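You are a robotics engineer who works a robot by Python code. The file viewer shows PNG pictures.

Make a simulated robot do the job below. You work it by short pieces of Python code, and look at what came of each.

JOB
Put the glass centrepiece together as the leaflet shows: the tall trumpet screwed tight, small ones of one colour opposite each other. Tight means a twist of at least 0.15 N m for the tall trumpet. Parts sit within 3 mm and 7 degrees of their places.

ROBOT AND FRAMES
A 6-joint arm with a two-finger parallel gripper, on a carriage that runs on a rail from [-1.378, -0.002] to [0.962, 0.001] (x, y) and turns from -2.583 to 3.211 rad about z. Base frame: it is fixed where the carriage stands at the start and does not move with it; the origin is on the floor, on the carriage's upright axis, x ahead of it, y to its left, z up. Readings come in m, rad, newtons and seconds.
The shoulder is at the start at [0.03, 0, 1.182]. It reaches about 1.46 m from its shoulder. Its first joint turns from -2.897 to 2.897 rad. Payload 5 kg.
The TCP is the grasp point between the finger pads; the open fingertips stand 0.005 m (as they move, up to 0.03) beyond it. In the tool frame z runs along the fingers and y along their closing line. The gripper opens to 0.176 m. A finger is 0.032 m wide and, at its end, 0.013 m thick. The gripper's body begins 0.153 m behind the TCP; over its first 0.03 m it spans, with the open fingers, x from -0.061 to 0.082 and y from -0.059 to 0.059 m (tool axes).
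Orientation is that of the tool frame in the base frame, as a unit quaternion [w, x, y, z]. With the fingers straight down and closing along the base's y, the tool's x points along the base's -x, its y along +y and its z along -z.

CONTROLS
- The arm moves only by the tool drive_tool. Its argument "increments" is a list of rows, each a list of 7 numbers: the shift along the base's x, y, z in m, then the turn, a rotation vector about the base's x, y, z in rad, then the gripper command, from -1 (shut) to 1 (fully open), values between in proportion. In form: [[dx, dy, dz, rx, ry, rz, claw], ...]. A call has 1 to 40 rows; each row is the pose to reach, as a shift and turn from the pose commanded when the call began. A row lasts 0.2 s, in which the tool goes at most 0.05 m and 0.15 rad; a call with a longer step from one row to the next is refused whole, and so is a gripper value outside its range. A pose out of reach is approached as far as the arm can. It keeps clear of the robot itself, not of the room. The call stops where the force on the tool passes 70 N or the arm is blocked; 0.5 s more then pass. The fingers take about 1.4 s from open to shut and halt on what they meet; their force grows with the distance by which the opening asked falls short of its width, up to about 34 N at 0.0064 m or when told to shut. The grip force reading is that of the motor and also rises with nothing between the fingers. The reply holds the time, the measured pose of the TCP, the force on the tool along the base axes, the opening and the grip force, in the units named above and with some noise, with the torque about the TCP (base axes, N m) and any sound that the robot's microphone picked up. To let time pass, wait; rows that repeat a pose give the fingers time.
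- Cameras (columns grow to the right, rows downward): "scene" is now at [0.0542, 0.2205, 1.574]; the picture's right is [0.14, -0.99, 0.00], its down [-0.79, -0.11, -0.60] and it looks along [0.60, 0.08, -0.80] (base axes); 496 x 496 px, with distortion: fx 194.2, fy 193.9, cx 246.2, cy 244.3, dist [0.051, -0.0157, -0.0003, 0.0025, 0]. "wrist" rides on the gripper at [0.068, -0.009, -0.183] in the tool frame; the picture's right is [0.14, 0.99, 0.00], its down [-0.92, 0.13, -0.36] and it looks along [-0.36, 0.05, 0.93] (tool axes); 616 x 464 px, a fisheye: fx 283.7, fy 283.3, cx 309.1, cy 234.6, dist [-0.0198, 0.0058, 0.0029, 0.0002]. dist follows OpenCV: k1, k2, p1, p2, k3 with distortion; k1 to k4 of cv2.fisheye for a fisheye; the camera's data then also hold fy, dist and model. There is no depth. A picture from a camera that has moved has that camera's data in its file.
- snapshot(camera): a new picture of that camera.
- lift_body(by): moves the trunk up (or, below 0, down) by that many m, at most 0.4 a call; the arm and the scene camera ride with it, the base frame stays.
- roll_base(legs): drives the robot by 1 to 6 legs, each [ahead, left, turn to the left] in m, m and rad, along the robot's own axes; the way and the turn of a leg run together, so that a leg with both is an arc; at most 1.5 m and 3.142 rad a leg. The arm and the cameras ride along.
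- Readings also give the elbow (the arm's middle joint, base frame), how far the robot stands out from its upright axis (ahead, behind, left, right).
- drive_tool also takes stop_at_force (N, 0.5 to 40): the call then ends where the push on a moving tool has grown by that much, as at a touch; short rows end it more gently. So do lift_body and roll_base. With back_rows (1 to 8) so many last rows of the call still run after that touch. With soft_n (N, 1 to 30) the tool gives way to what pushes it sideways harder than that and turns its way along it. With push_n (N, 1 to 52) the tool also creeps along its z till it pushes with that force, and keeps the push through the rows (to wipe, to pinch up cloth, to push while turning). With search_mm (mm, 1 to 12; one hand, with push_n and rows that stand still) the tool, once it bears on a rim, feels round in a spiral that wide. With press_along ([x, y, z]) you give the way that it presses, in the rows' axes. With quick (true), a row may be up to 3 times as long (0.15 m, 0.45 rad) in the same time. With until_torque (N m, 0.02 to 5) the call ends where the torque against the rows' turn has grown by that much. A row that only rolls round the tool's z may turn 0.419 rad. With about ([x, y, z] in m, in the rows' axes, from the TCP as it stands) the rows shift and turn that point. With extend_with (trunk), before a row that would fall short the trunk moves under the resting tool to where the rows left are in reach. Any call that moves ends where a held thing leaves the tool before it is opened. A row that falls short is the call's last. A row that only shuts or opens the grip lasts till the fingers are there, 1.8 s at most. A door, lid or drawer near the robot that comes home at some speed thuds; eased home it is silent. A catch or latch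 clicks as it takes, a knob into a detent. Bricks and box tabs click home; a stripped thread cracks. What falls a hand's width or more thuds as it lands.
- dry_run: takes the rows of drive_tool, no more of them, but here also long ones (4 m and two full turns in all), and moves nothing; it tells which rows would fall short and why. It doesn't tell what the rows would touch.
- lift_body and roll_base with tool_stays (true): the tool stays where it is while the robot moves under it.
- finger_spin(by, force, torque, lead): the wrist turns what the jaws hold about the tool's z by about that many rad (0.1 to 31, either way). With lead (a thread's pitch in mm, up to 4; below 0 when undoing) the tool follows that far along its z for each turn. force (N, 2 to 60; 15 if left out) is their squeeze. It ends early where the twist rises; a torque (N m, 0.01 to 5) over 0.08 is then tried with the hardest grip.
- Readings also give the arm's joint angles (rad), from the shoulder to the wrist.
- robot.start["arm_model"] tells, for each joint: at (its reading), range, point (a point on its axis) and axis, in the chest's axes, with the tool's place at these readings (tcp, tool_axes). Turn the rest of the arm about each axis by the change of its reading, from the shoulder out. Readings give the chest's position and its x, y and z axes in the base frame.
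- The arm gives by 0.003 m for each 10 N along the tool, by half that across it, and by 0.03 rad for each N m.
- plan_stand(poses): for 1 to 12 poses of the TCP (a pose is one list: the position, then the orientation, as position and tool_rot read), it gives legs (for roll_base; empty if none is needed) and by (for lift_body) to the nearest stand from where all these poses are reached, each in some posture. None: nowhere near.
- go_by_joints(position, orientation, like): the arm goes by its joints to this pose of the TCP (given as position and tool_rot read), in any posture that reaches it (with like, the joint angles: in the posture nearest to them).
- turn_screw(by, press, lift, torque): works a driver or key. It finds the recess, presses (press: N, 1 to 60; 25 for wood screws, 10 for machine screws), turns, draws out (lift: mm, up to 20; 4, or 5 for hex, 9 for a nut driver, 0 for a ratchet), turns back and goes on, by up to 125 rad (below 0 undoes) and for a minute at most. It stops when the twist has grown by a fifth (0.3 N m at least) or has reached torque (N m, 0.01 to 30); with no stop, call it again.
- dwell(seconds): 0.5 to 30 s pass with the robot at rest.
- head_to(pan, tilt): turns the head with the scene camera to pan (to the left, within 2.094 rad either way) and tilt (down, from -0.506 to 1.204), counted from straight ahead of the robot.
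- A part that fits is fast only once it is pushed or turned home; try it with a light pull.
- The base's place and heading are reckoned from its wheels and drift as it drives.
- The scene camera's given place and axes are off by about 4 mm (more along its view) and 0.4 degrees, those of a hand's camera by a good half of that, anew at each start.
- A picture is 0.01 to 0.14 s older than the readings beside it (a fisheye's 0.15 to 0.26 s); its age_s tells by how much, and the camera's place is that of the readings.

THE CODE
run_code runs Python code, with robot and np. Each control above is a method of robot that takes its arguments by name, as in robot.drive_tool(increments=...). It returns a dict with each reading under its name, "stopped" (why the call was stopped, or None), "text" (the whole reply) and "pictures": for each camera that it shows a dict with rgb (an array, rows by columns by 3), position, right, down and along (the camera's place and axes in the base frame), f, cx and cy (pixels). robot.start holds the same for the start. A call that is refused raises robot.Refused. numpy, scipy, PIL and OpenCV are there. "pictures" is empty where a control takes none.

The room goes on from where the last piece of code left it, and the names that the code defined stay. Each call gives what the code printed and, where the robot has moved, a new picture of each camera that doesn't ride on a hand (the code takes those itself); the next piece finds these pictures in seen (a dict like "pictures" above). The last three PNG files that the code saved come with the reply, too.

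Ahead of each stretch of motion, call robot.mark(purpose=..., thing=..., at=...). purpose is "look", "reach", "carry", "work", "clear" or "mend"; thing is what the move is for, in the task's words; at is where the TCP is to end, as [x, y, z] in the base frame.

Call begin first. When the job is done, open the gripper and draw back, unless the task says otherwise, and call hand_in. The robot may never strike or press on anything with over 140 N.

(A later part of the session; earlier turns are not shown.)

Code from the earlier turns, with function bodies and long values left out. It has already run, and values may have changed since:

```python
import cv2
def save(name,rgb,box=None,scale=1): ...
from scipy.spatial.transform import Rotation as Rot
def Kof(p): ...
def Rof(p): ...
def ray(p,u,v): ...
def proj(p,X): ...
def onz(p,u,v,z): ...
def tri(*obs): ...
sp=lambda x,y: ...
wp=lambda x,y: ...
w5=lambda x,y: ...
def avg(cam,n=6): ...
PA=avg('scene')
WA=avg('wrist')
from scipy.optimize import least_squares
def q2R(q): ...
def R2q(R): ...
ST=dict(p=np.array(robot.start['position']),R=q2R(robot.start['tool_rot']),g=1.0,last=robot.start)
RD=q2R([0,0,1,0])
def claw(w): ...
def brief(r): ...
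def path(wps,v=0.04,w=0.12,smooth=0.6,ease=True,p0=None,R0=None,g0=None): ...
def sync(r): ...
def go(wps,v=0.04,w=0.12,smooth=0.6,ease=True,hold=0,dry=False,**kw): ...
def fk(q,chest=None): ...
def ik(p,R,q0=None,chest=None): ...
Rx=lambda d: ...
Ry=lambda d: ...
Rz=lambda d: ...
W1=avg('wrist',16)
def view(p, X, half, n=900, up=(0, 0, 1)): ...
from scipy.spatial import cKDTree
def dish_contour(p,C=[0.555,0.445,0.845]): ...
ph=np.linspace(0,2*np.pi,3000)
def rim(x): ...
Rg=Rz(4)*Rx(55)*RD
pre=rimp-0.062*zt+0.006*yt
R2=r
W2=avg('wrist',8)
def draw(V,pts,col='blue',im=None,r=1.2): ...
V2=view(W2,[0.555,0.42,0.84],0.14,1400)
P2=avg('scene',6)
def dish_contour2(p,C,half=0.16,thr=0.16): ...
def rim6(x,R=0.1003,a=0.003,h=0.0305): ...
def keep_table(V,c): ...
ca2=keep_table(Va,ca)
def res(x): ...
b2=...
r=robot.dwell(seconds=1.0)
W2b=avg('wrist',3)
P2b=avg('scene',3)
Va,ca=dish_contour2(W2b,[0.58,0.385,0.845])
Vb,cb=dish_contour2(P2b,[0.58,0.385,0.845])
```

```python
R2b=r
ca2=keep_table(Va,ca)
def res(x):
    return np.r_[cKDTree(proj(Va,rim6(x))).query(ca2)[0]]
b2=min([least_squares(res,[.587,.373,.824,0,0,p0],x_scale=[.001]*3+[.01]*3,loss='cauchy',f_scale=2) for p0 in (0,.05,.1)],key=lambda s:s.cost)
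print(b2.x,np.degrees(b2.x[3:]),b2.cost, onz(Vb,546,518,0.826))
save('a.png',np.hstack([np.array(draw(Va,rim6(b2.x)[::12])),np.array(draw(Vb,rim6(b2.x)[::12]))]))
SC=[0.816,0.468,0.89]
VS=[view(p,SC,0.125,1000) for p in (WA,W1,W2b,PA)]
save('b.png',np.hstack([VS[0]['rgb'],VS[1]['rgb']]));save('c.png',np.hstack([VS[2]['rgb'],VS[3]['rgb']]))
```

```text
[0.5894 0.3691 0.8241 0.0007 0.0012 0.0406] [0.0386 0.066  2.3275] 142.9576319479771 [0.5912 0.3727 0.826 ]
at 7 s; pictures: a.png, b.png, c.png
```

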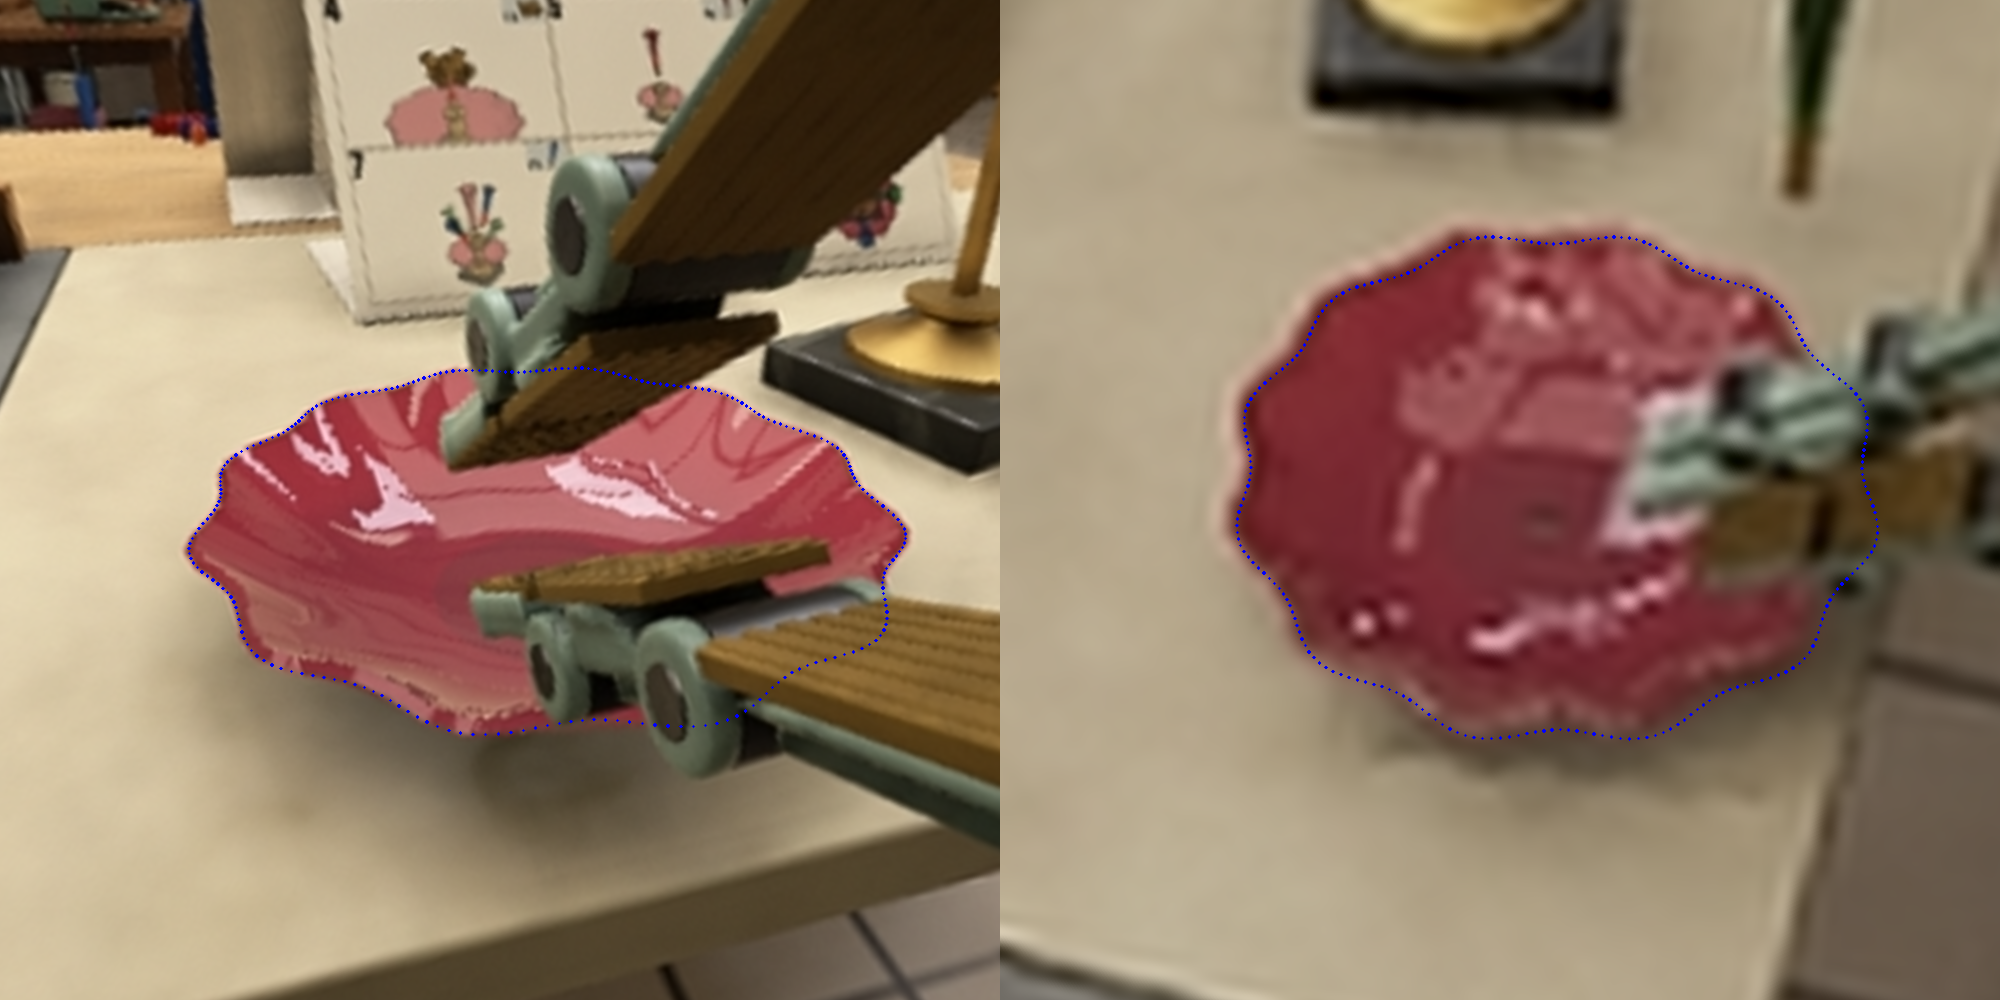

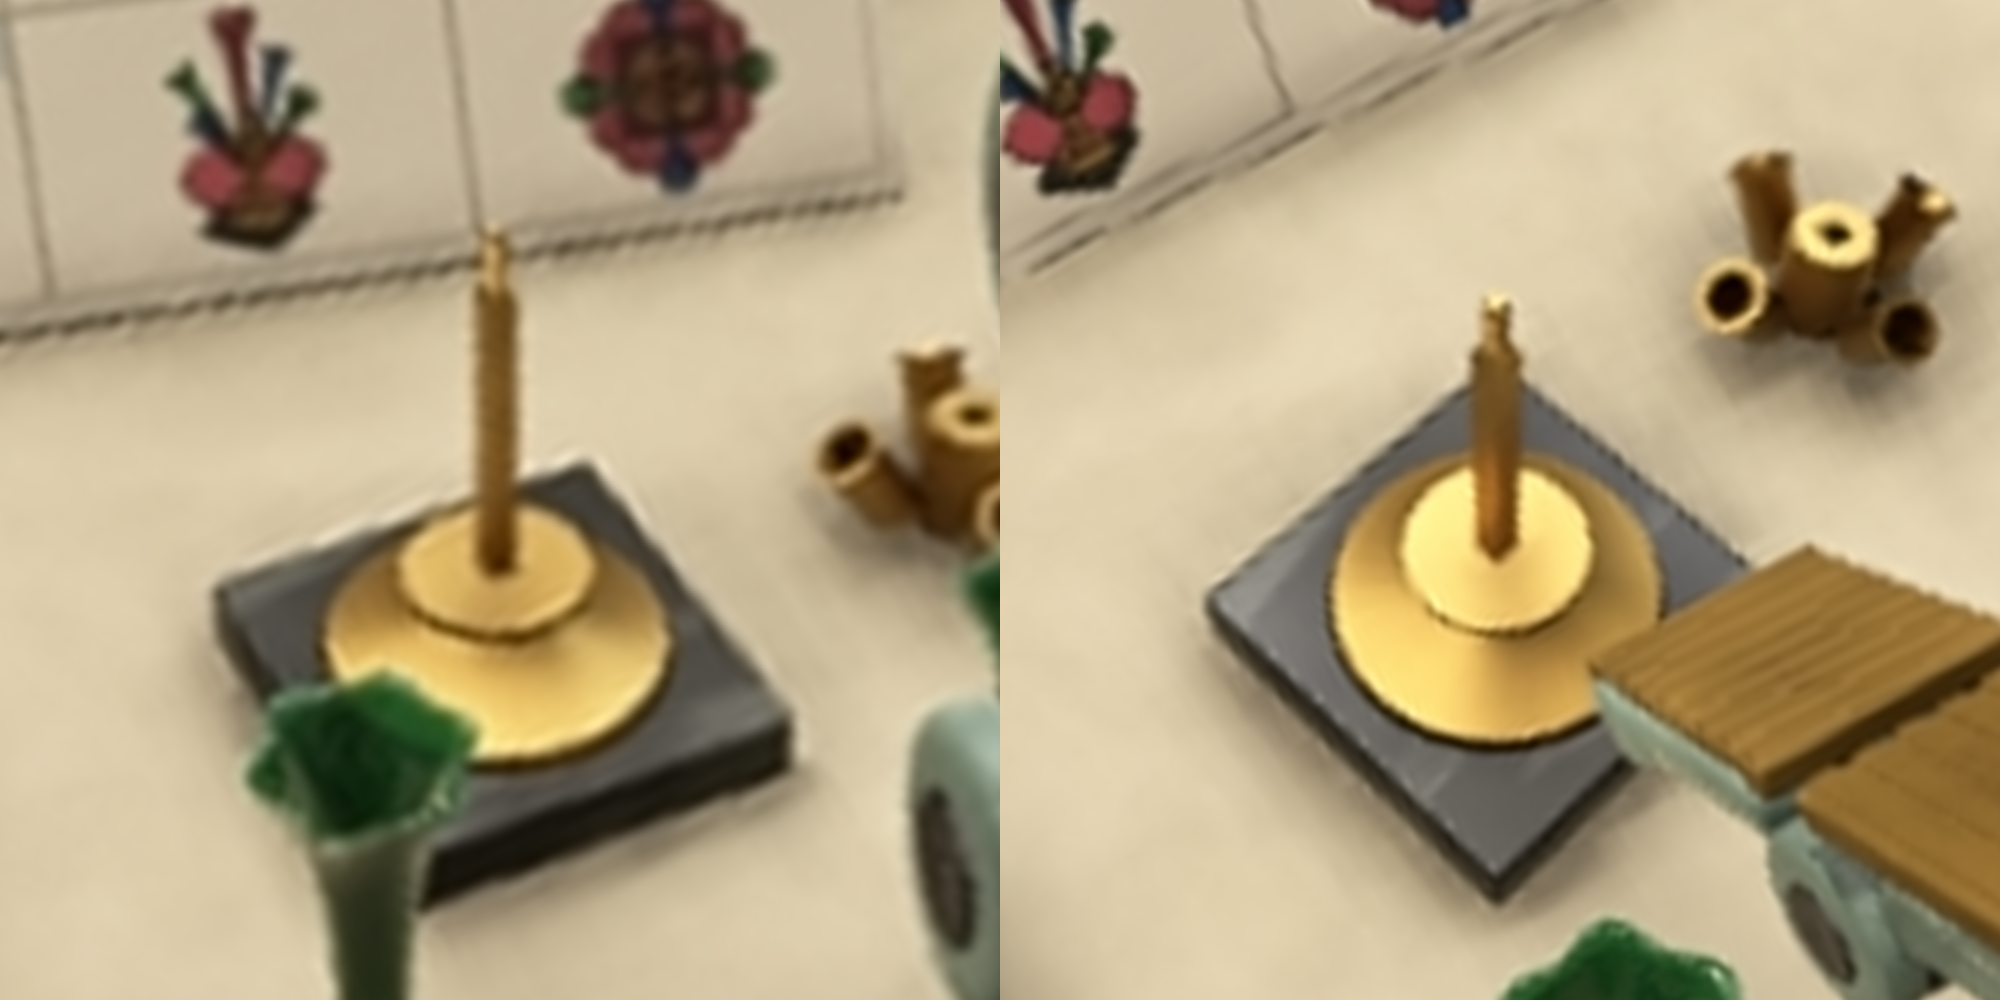

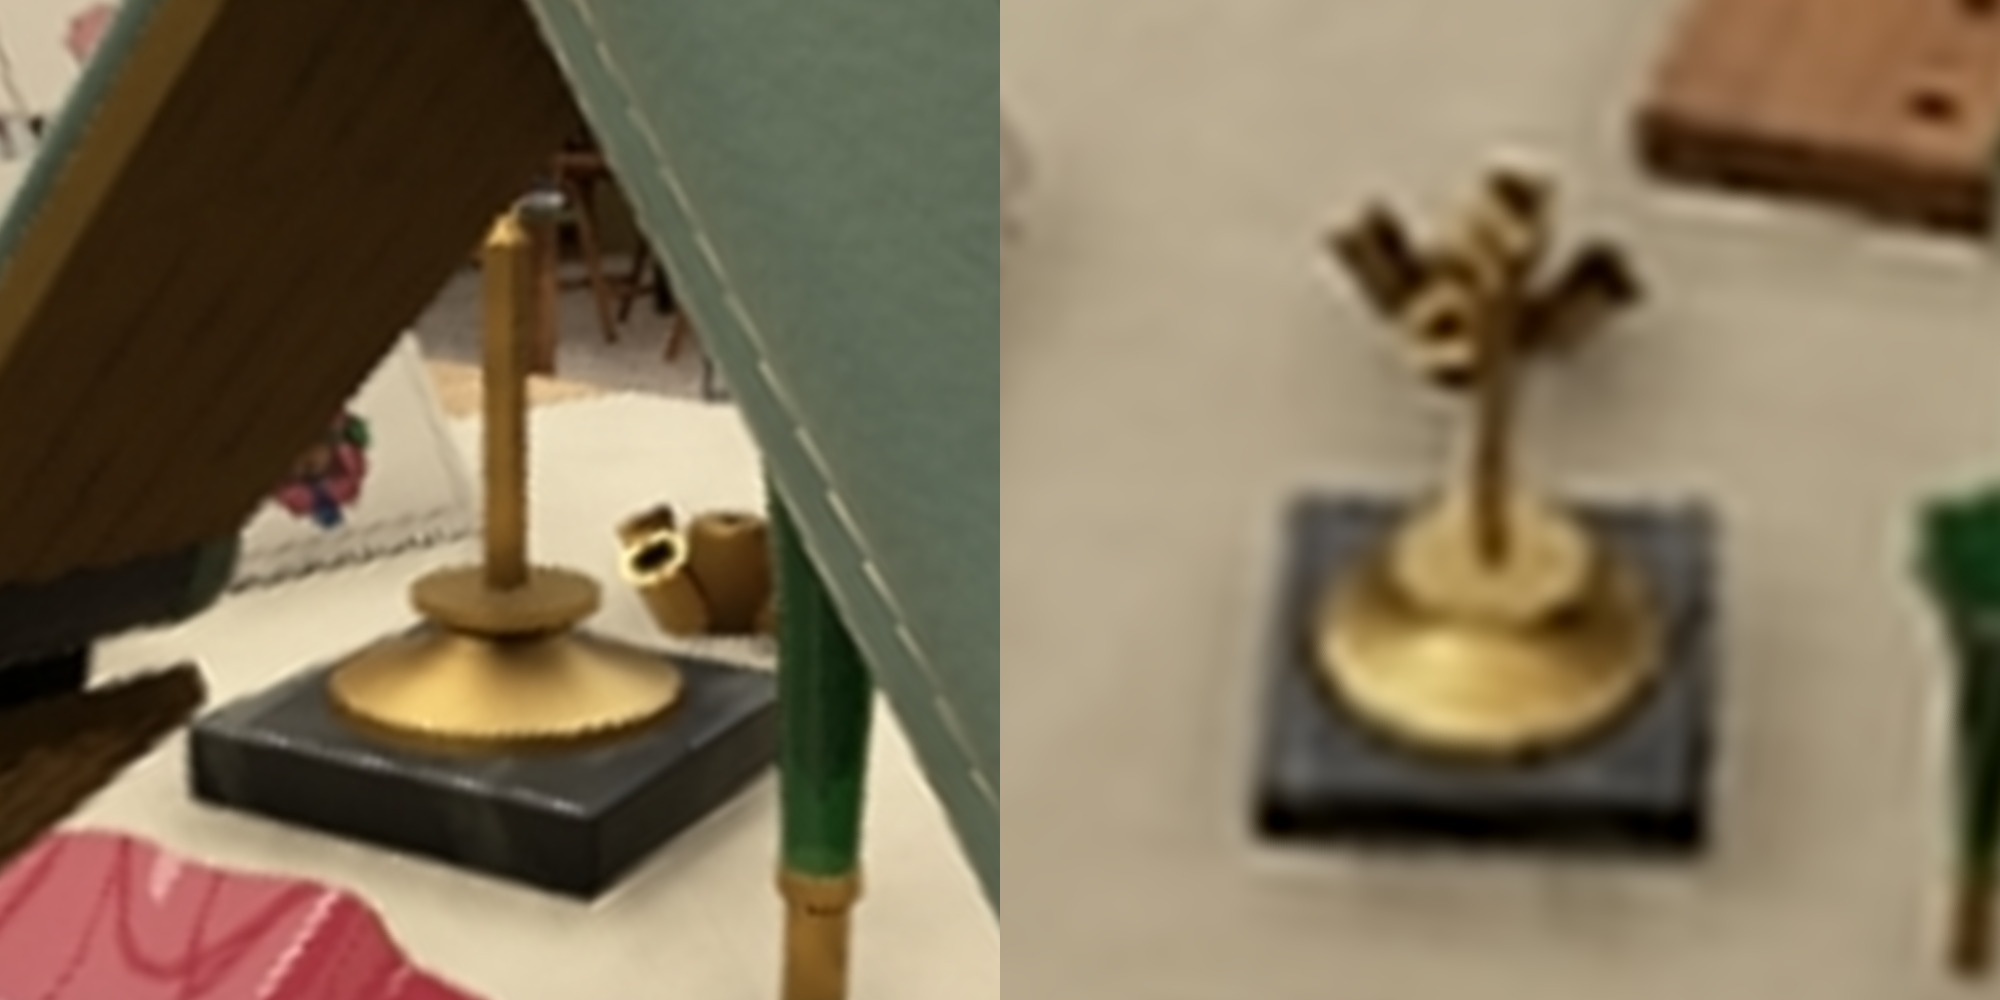

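```python
print('seat',tri((VS[0],497,568),(VS[1],497,546),(VS[2],506,592)),tri((VS[0],497,568),(VS[1],497,546),(VS[2],506,592),(VS[3],491,562)))
print('shoulder',tri((VS[0],496,290),(VS[1],497,355),(VS[2],505,243)))
print('tip',tri((VS[0],494,232),(VS[1],496,303)))
A=tri((VS[0],217,590),(VS[1],206,600),(VS[2],190,731));B=tri((VS[1],498,878),(VS[2],592,817));print(A,B)
print('bottom',tri((VS[1],498,906),(VS[2],590,901)))
zp=A[0][2]
print(onz(VS[0],792,718,zp),onz(VS[0],587,460,zp))
print('hub',tri((VS[0],976,414),(VS[1],835,233),(VS[2],731,520)))
print('sock',tri((VS[0],846,449),(VS[1],731,295),(VS[2],653,558)))
def tool_of(p):
    return p
Rt=q2R(R2b['tool_rot']);pt=np.array(R2b['position'])
print(Rt.inv().apply(W2b['position']-pt),Rt.inv().as_matrix()@Rof(W2b))
print(RD.inv().apply(WA['position']-np.array(robot.start['position'])),RD.inv().as_matrix()@Rof(WA))
```

```text
seat (array([0.8156, 0.4675, 0.8669]), [0.0007, 0.0008, 0.0015]) (array([0.8163, 0.4689, 0.8665]), [0.001, 0.001, 0.002, 0.0023])
shoulder (array([0.8151, 0.4669, 0.9548]), [0.0014, 0.0007, 0.0014])
tip (array([0.8143, 0.4667, 0.9735]), [0.0, 0.0])
(array([0.7466, 0.5078, 0.8359]), [0.0002, 0.0013, 0.0014]) (array([0.7762, 0.3981, 0.8381]), [0.0013, 0.0013])
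bottom (array([0.7754, 0.3974, 0.8191]), [0.001, 0.001])
[0.8848 0.4305 0.8359] [0.8558 0.5406 0.8359]
hub (array([0.9618, 0.5165, 0.8536]), [0.0012, 0.0006, 0.0018])
sock (array([0.9247, 0.5165, 0.8473]), [0.0011, 0.0005, 0.0016])
[ 0.0689 -0.0093 -0.1835] [[ 0.1387 -0.9213 -0.3632]
 [ 0.9903  0.1305  0.0473]
 [ 0.0037 -0.3661  0.9305]]
[ 0.0656 -0.0102 -0.1826] [[ 0.1381 -0.9229 -0.3593]
 [ 0.9904  0.1285  0.0509]
 [-0.0007 -0.3629  0.9318]]
at 7 s; pictures: none, as the robot has not moved
```

```python
Rc0=RD.inv().as_matrix()@Rof(WA);Rc0=Rot.from_matrix(Rc0);tc0=np.array([0.068,-0.009,-0.183])
def camtool(p):
    R=Rot.from_matrix(Rof(p))*Rc0.inv();return np.array(p['position'])-R.apply(tc0),R
R1=dict(R2b);R1.update({'position':[0.7697,0.41,1.141],'tool_rot':[0.001,-0.001,0.925,0.379],'joint angles':[-0.234, 0.604, 0.0, 1.784, 1.075, 0.887, -0.545]})
def cmp(r,p,cmd):
    a,Ra=camtool(p);f,Rf,_=fk(r['joint angles']);Rr=q2R(r['tool_rot'])
    print('cmd',cmd[0],' read-cmd',((r['position']-cmd[0])*1e3).round(1),((Rr*cmd[1].inv()).as_rotvec()*1e3).round(1),' cam-cmd',((a-cmd[0])*1e3).round(1),((Ra*cmd[1].inv()).as_rotvec()*1e3).round(1),' fk-cmd',((f-cmd[0])*1e3).round(1),((Rf*cmd[1].inv()).as_rotvec()*1e3).round(1))
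cmp(robot.start,WA,(np.array(robot.start['position']),RD));cmp(R1,W1,(np.array([.77,.41,1.14]),Rx(45)*RD));cmp(R2,W2,(pre,Rg));cmp(R2b,W2b,(pre,Rg))
for i in range(3):
    s=robot.snapshot(camera='wrist');p=s['pictures']['wrist'];print(p['position'],p['along'],p['age_s'])
```

```text
cmd [ 0.7745 -0.0503  1.1792]  read-cmd [0. 0. 0.] [0. 0. 0.]  cam-cmd [ 2.4 -1.2 -0.4] [0. 0. 0.]  fk-cmd [-0.  -0.3 -0.3] [0.1 0.3 0. ]
cmd [0.77 0.41 1.14]  read-cmd [-0.3  0.   1. ] [-7.7 -2.6  1.1]  cam-cmd [ 1.6 -0.6  0.4] [-9.6 -2.7  1.8]  fk-cmd [-0.6  0.1  1.3] [-8.3 -4.6  3.3]
cmd [0.5648 0.299  0.8945]  read-cmd [ 2.4  0.6 -0.5] [ 5.9 -1.   1.8]  cam-cmd [ 2.  -0.4 -0.9] [ 1.1 -0.4  2. ]  fk-cmd [ 0.5  0.4 -0.3] [ 5.4 -1.   0.7]
cmd [0.5648 0.299  0.8945]  read-cmd [ 2.3  0.9 -0.4] [1.3 2.4 3.6]  cam-cmd [ 2.1 -0.3 -0.7] [-2.5 -0.7  0.5]  fk-cmd [ 0.4  0.2 -0.6] [-1.7 -0.1  1.2]
[0.51   0.1395 0.9917] [ 0.3031  0.8145 -0.4946] 0.21
[0.51   0.1395 0.9917] [ 0.3031  0.8145 -0.4946] 0.21
[0.51   0.1395 0.9917] [ 0.3031  0.8145 -0.4946] 0.21
at 7 s; pictures: none, as the robot has not moved
```

```python
OFF=np.array([0.002,-0.0005,-0.0005])   # camera-implied tool minus commanded
DCEN=b2.x[:2].copy();az=np.degrees(b2.x[5])-90
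Rg=Rz(az+90)*Rx(57)*RD; zt=Rg.apply([0,0,1]); yt=Rg.apply([0,1,0])
rimp=np.r_[DCEN+0.100*np.array([np.cos(np.radians(az)),np.sin(np.radians(az))]),0.8535]
pre=rimp-0.036*zt+0.003*yt-OFF
robot.mark(purpose='reach',thing='dish',at=[float(x) for x in rimp-0.002*zt])
r=go([([0.583,0.243,0.902],Rg,claw(0.02)),(pre,Rg,claw(0.02))],v=0.022,smooth=0.5,hold=1)
W3=avg('wrist',3);cmp(r,W3,(pre,Rg))
pt,Rt=camtool(W3)
Vf=view(W3,pt+0.03*zt,0.05,1200,up=Rt.apply([0,1,0]))
im=draw(Vf,rim6(b2.x)[::4])
for z,col in ((0.02,'white'),(0.03,'yellow')):
    im=draw(Vf,pt+Rt.apply([[x,s*r['width']/2,z] for x in np.linspace(-.016,.016,3) for s in(-1,1)]),col,im,3)
im.save('b.png')
```

```text
t 9.2 stop: None | p [0.5931, 0.2423, 0.8756] q [-0.01, -0.017, 0.878, 0.478] F [0.1, 0.0, 0.4] T [-0.03, 0.0, -0.02] w 0.0209 ff 0.0 
  j [0.066, 0.941, 0.0, 2.244, 1.491, 0.993, -1.618]
  > joints allow a turn about the tool's z of: [4.538, -1.396]
cmd [0.5926 0.2412 0.8761]  read-cmd [ 0.5  1.1 -0.5] [ 2.2  1.4 -1.2]  cam-cmd [ 0.9 -1.3 -1. ] [ 0.6  5.9 -1.4]  fk-cmd [-0.4  0.6 -0.7] [ 1.8  3.5 -1.1]
at 9 s; pictures: scene, b.png
```

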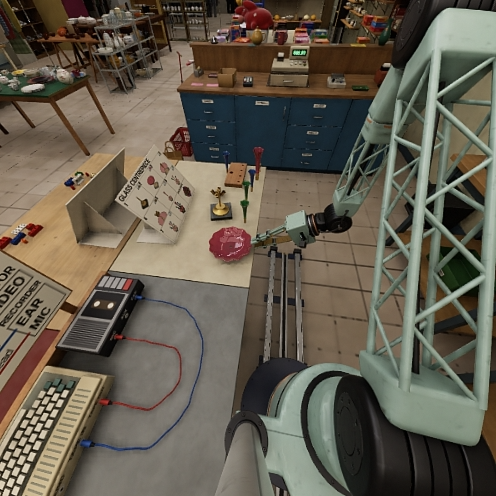

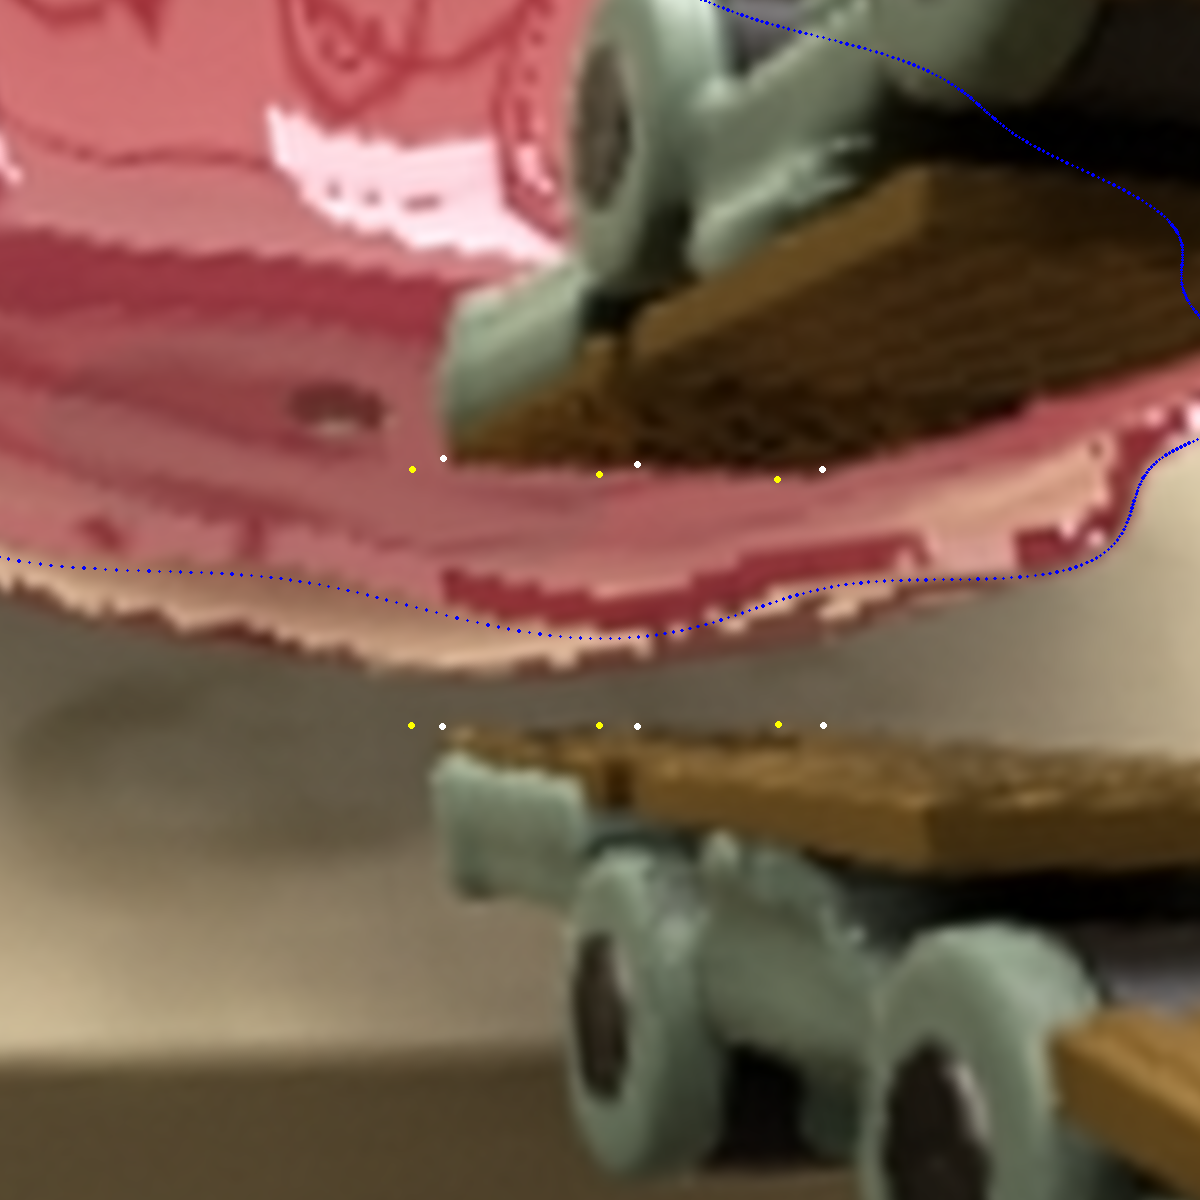

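```python
Rg=Rz(az+90)*Rx(55)*RD; zt=Rg.apply([0,0,1]); yt=Rg.apply([0,1,0])
OFF=np.array([0.0012,-0.0008,-0.0007])
gp=rimp+0.002*zt-OFF
r=go([(gp+0.002*yt,Rg,claw(0.02))],v=0.015,stop_at_force=6)
if not r['stopped']:
    r=go([(gp-0.0005*yt,Rg,-1)],v=0.002,hold=4)
W4=avg('wrist',3);cmp(r,W4,(ST['p'],ST['R']))
V=view(W4,[*DCEN,0.845],0.13,1200);draw(V,rim6(b2.x)[::10]).save('a.png')
```

```text
t 11.2 stop: None | p [0.5936, 0.2706, 0.854] q [-0.01, -0.019, 0.886, 0.463] F [0.3, 0.0, 0.0] T [0.0, -0.01, 0.0] w 0.0209 ff 0.0 
  j [0.002, 0.962, 0.0, 2.241, 1.567, 0.96, -1.644]
  > joints allow a turn about the tool's z of: [4.538, -1.222]
t 13.4 stop: None | p [0.5927, 0.2697, 0.853] q [-0.009, -0.019, 0.885, 0.466] F [-0.5, 0.2, 4.4] T [0.2, 0.0, 0.01] w 0.0056 ff 32.4 
  j [0.007, 0.965, 0.0, 2.239, 1.566, 0.967, -1.649]
  > mean force: [-0.34, 0.86, 4.64]
  > joints allow a turn about the tool's z of: [4.538, -1.222]
cmd [0.5922 0.2713 0.8526]  read-cmd [ 0.5 -1.6  0.4] [ 9.4 -1.4  1.4]  cam-cmd [ 2.7 -1.7  1. ] [ 8.8 -1.   1.5]  fk-cmd [ 0.9 -0.9  1.2] [ 8.7 -1.8  1.6]
at 13 s; pictures: scene, a.png
```

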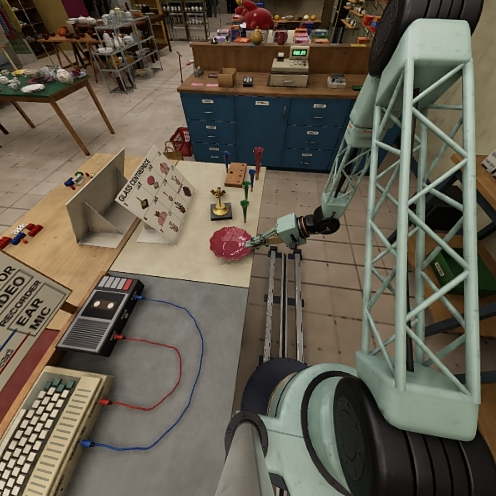

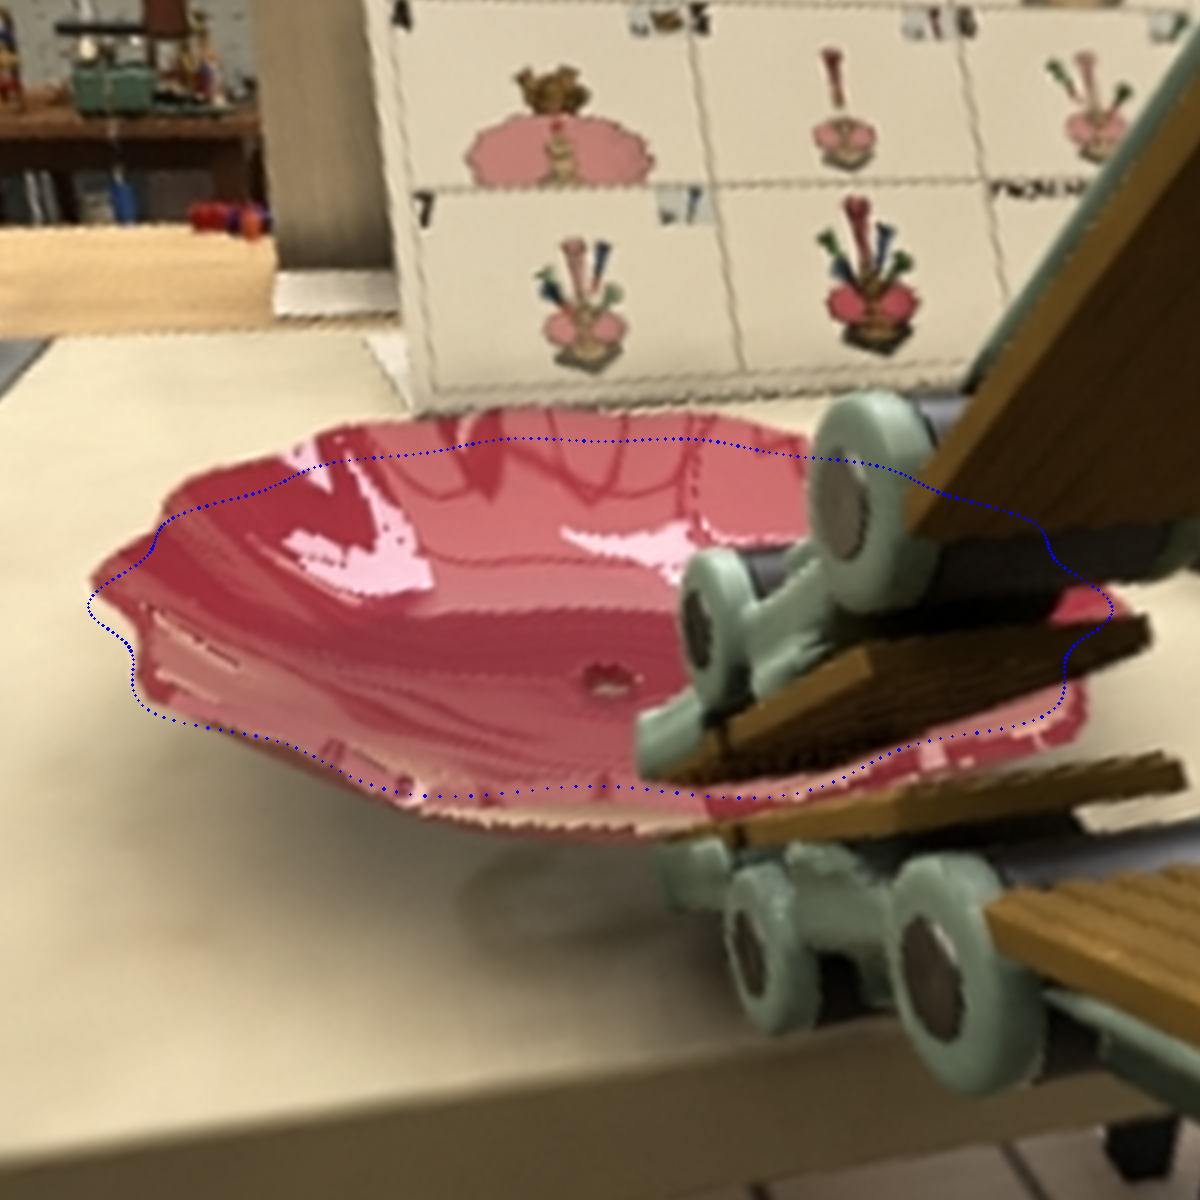

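```python
robot.mark(purpose='carry',thing='dish',at=[0.835,0.37,0.90])
r=go([(ST['p']+[0,0.004,0.04],None,None),([0.605,0.315,1.03],Rz(6)*Rx(56)*RD,None)],v=0.025,hold=2)
W5=avg('wrist',3);cmp(r,W5,(ST['p'],ST['R']));R5=r
pt,Rt=camtool(W5)
C=pt+Rz(6).apply([0,0.1,-0.015])
V,c=dish_contour2(W5,C,0.14)
save('a.png',V['rgb'])
```

```text
t 16.2 stop: None | p [0.6058, 0.3134, 1.0291] q [-0.023, -0.045, 0.882, 0.468] F [-0.4, 0.8, -3.3] T [-0.25, -0.09, -0.03] w 0.0056 ff 32.7 
  j [-0.066, 0.677, 0.0, 2.21, 1.372, 1.005, -1.267]
  > mean force: [0.05, 0.17, -3.02]
  > joints allow a turn about the tool's z of: [4.189, -1.745]
cmd [0.605 0.315 1.03 ]  read-cmd [ 0.8 -1.6 -0.9] [-1.6 -1.7 -3.6]  cam-cmd [ 1.6 -0.8 -0.6] [-2.8  0.1 -6.5]  fk-cmd [ 0.2 -0.5 -0.8] [-2.1  0.7 -7.5]
at 16 s; pictures: scene, a.png
```

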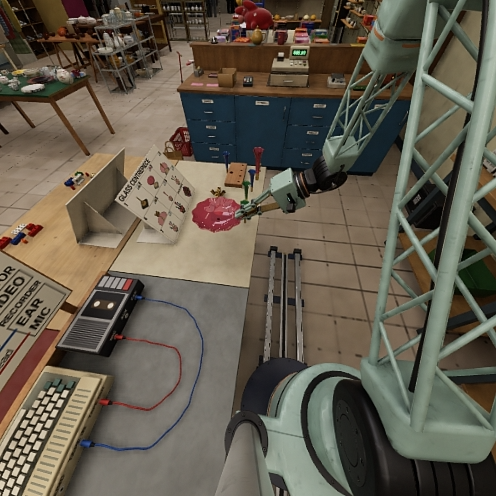

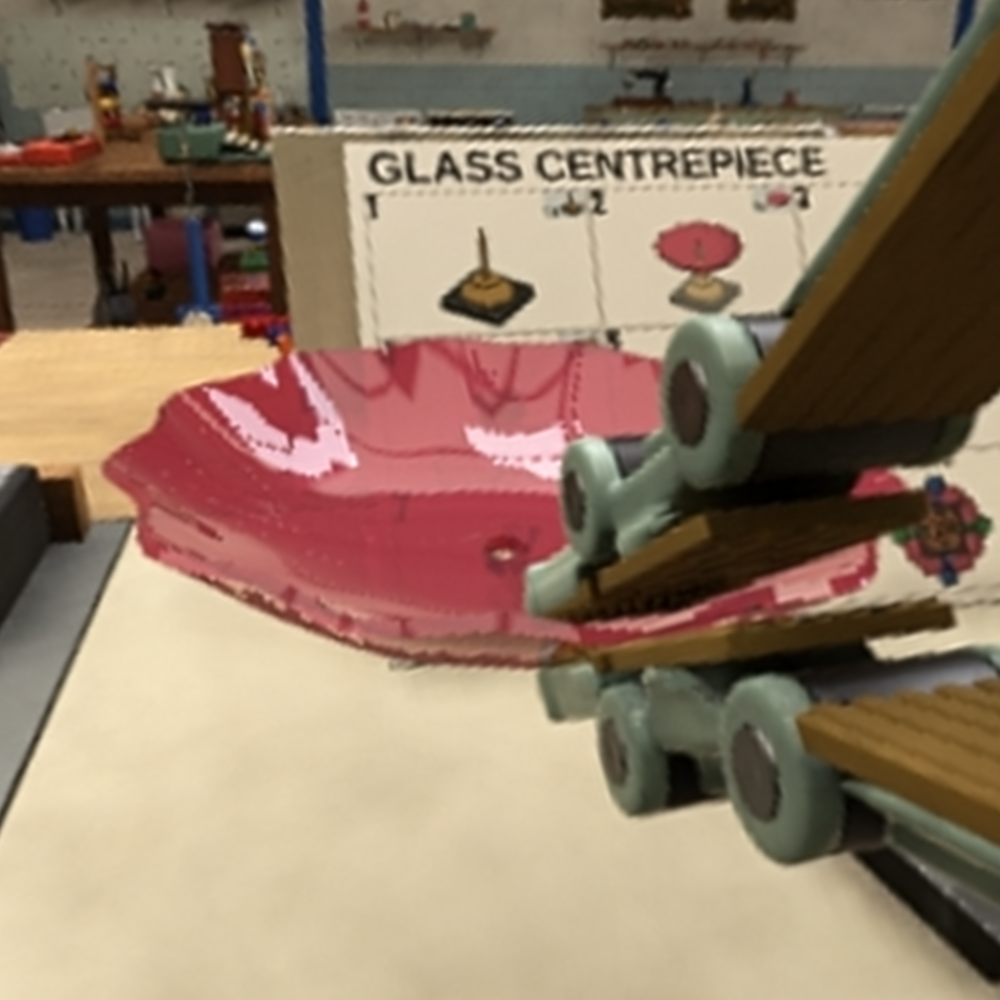

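```python
def sel(c): return c[((c[:,0]<655)&(c[:,1]<400))|((c[:,0]<160)&(c[:,1]<552))|((c[:,0]>872)&(c[:,1]<486))]
c5=np.vstack([sel(c),[[875,548],[876,565],[872,583]]]);V5=V
def res(x):
    return np.r_[cKDTree(proj(V5,rim6(x))).query(c5)[0]]
x0=np.r_[pt+Rz(6).apply([0,0.1,-0.025]),0.02,0.02,np.radians(5)]
b5=least_squares(res,x0,x_scale=[.001]*3+[.01]*3,loss='soft_l1',f_scale=1.5)
b5=least_squares(res,b5.x,x_scale=[.001]*3+[.01]*3,loss='cauchy',f_scale=1.5)
print(b5.x,np.degrees(b5.x[3:]),b5.cost,len(c5))
def circ(C,r,R=None,n=60):
    a=np.linspace(0,2*np.pi,n,endpoint=False);p=np.stack([r*np.cos(a),r*np.sin(a),0*a],1)
    return np.array(C)+(p if R is None else R.apply(p))
draw(V5,rim6(b5.x)[::10]).save('a.png')
Vh=view(W5,b5.x[:3],0.02,700);Vh3=view(W3,b2.x[:3],0.02,700)
save('b.png',np.hstack([np.array(draw(Vh,circ(b5.x[:3],0.0063))),np.array(draw(Vh3,circ(b2.x[:3],0.0063)))]))
Vp=view(seen['scene'],b5.x[:3],0.14,800);draw(Vp,rim6(b5.x)[::12]).save('c.png')
```

```text
[0.5982 0.4112 1.0013 0.0461 0.0289 0.0625] [2.6411 1.6532 3.582 ] 80.44773140423703 133
at 16 s; pictures: a.png, b.png, c.png
```

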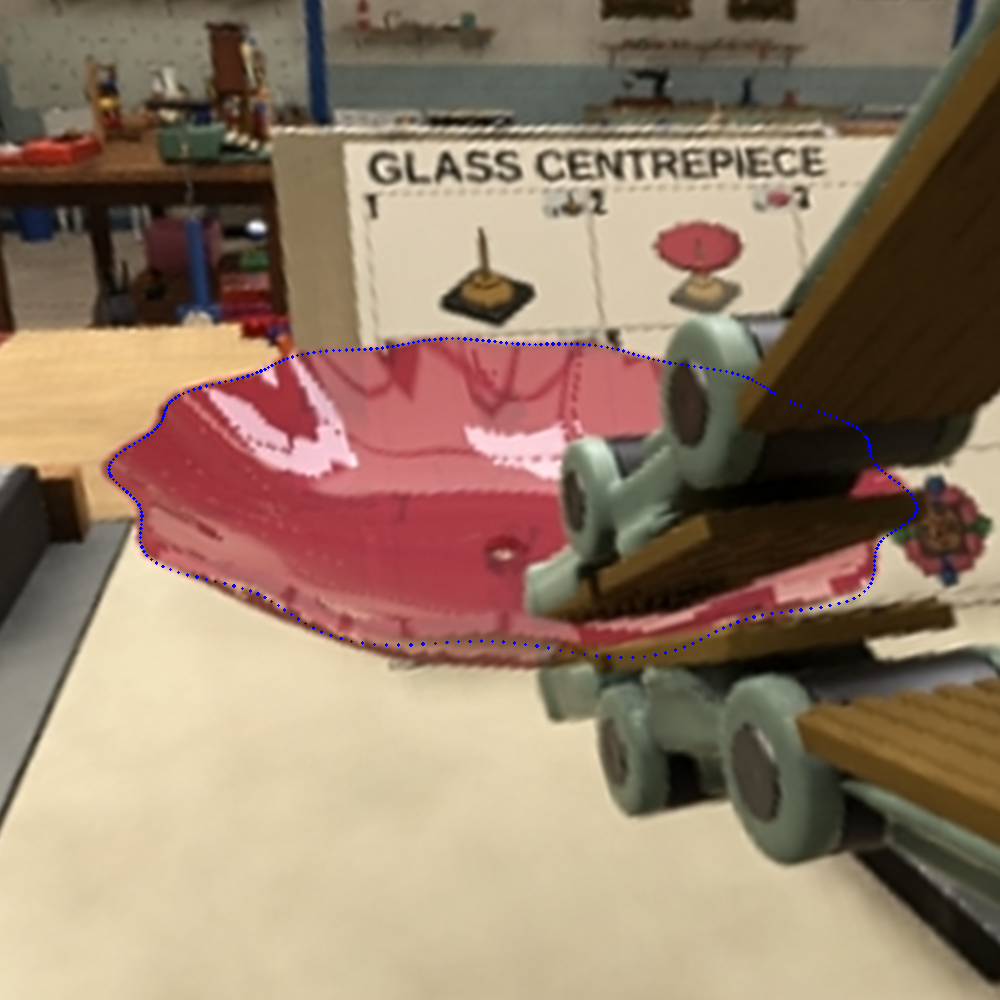

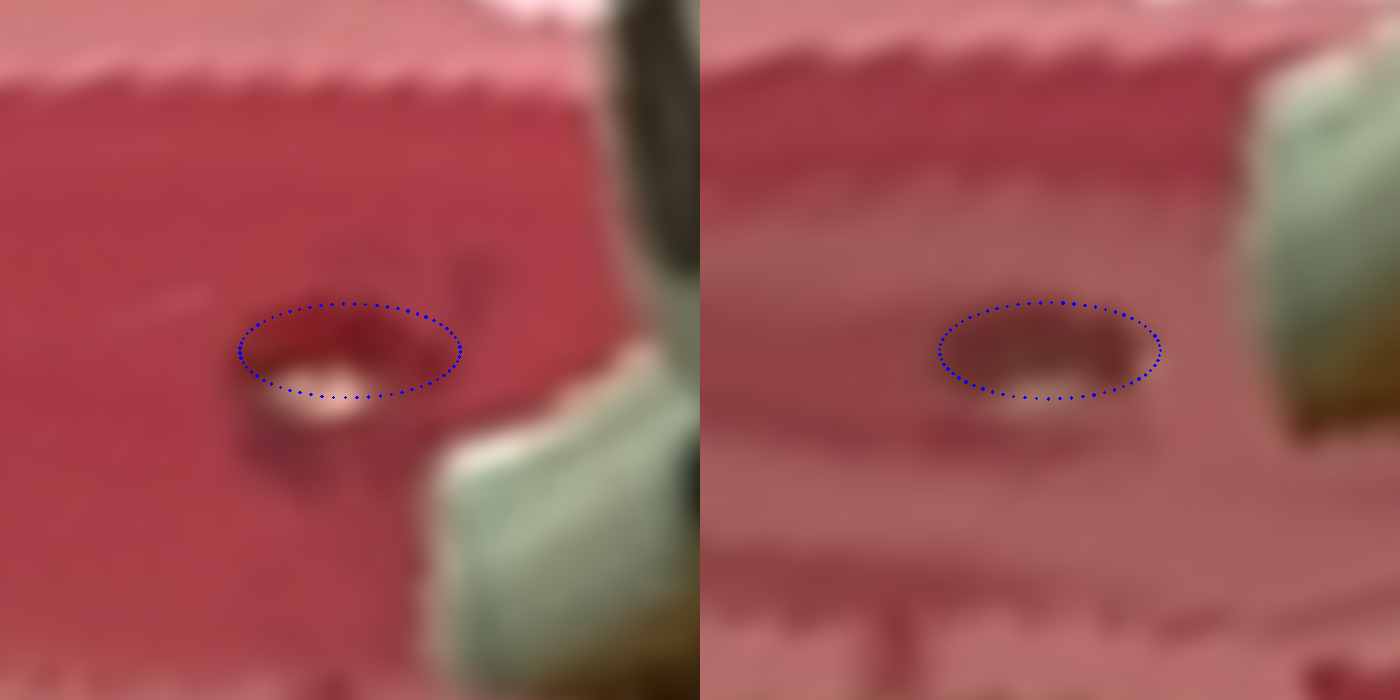

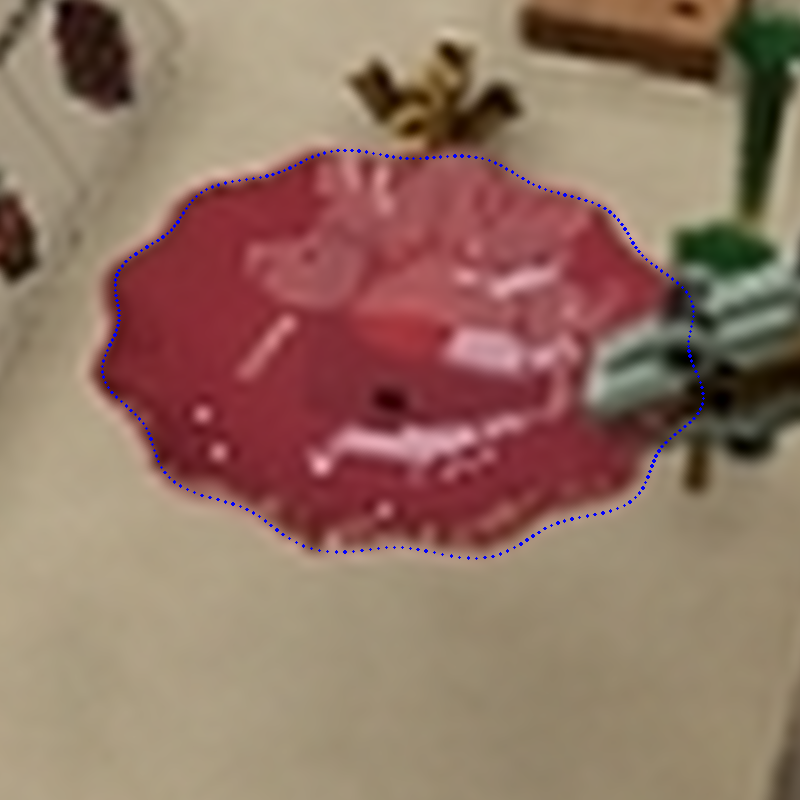

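```python
ROD=np.array([0.8153,0.4675])
pt,Rt=camtool(W5)
hole=b5.x[:3]-0.001*Vh['right']+0.0005*Vh['down']
h_t=Rt.inv().apply(hole-pt);Rd_t=Rt.inv()*Rot.from_rotvec([b5.x[3],b5.x[4],0])
Rn=Rz(7)*Rot.from_rotvec([b5.x[3],b5.x[4],0]).inv()*Rt
OFF=np.array([0.0016,-0.0008,-0.0005])
tgt=np.r_[ROD,0.987]-Rn.apply(h_t)-OFF
print(tgt,h_t)
r=go([(tgt+[-0.02,-0.003,0.018],Rn,None),(tgt,Rn,None)],v=0.025,hold=2)
W6=avg('wrist',3);cmp(r,W6,(ST['p'],ST['R']));R6=r;P6=avg('scene',3)
pt,Rt=camtool(W6);hole=pt+Rt.apply(h_t);print('hole',hole,(Rt*Rd_t).apply([0,0,1]))
PSI=15.5
def stand_pts(C=None,psi=None):
    C=ROD if C is None else C;psi=PSI if psi is None else psi
    sq=np.array([[a,b,0] for t in np.linspace(-1,1,25) for a,b in((t,1),(t,-1),(1,t),(-1,t))])
    return np.vstack([circ([*C,0.8667],0.025),Rz(psi).apply(sq*0.0565)+[*C,0.837],[[*C,z] for z in np.linspace(0.8667,0.9735,30)]])
V6=view(W6,[*ROD,0.91],0.11,1200);draw(V6,np.vstack([stand_pts(),circ(hole,0.006)])).save('a.png')
Vh=view(W6,hole,0.02,700);draw(Vh,np.vstack([stand_pts(),circ(hole,0.006)])).save('b.png')
```

```text
[0.8338 0.3745 1.0208] [-0.0001  0.0311  0.0967]
t 19.1 stop: None | p [0.8361, 0.3749, 1.0209] q [-0.035, -0.103, 0.889, 0.445] F [0.4, 0.7, -4.1] T [-0.29, -0.09, -0.03] w 0.0056 ff 33.0 
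  j [-0.131, 0.887, 0.0, 1.571, 1.087, 1.121, -0.833]
  > mean force: [0.76, -0.17, -3.43]
  > joints allow a turn about the tool's z of: [3.84, -2.094]
cmd [0.8338 0.3745 1.0208]  read-cmd [2.3 0.4 0.1] [ 0.4 -5.7 -4.9]  cam-cmd [2.5 0.3 0.3] [-0.5 -5.8 -3.4]  fk-cmd [ 0.8 -0.2 -0.2] [ 0.2 -6.3 -4.6]
hole [0.8167 0.4686 0.9877] [-0.0058  0.0005  1.    ]
at 19 s; pictures: scene, a.png, b.png
```

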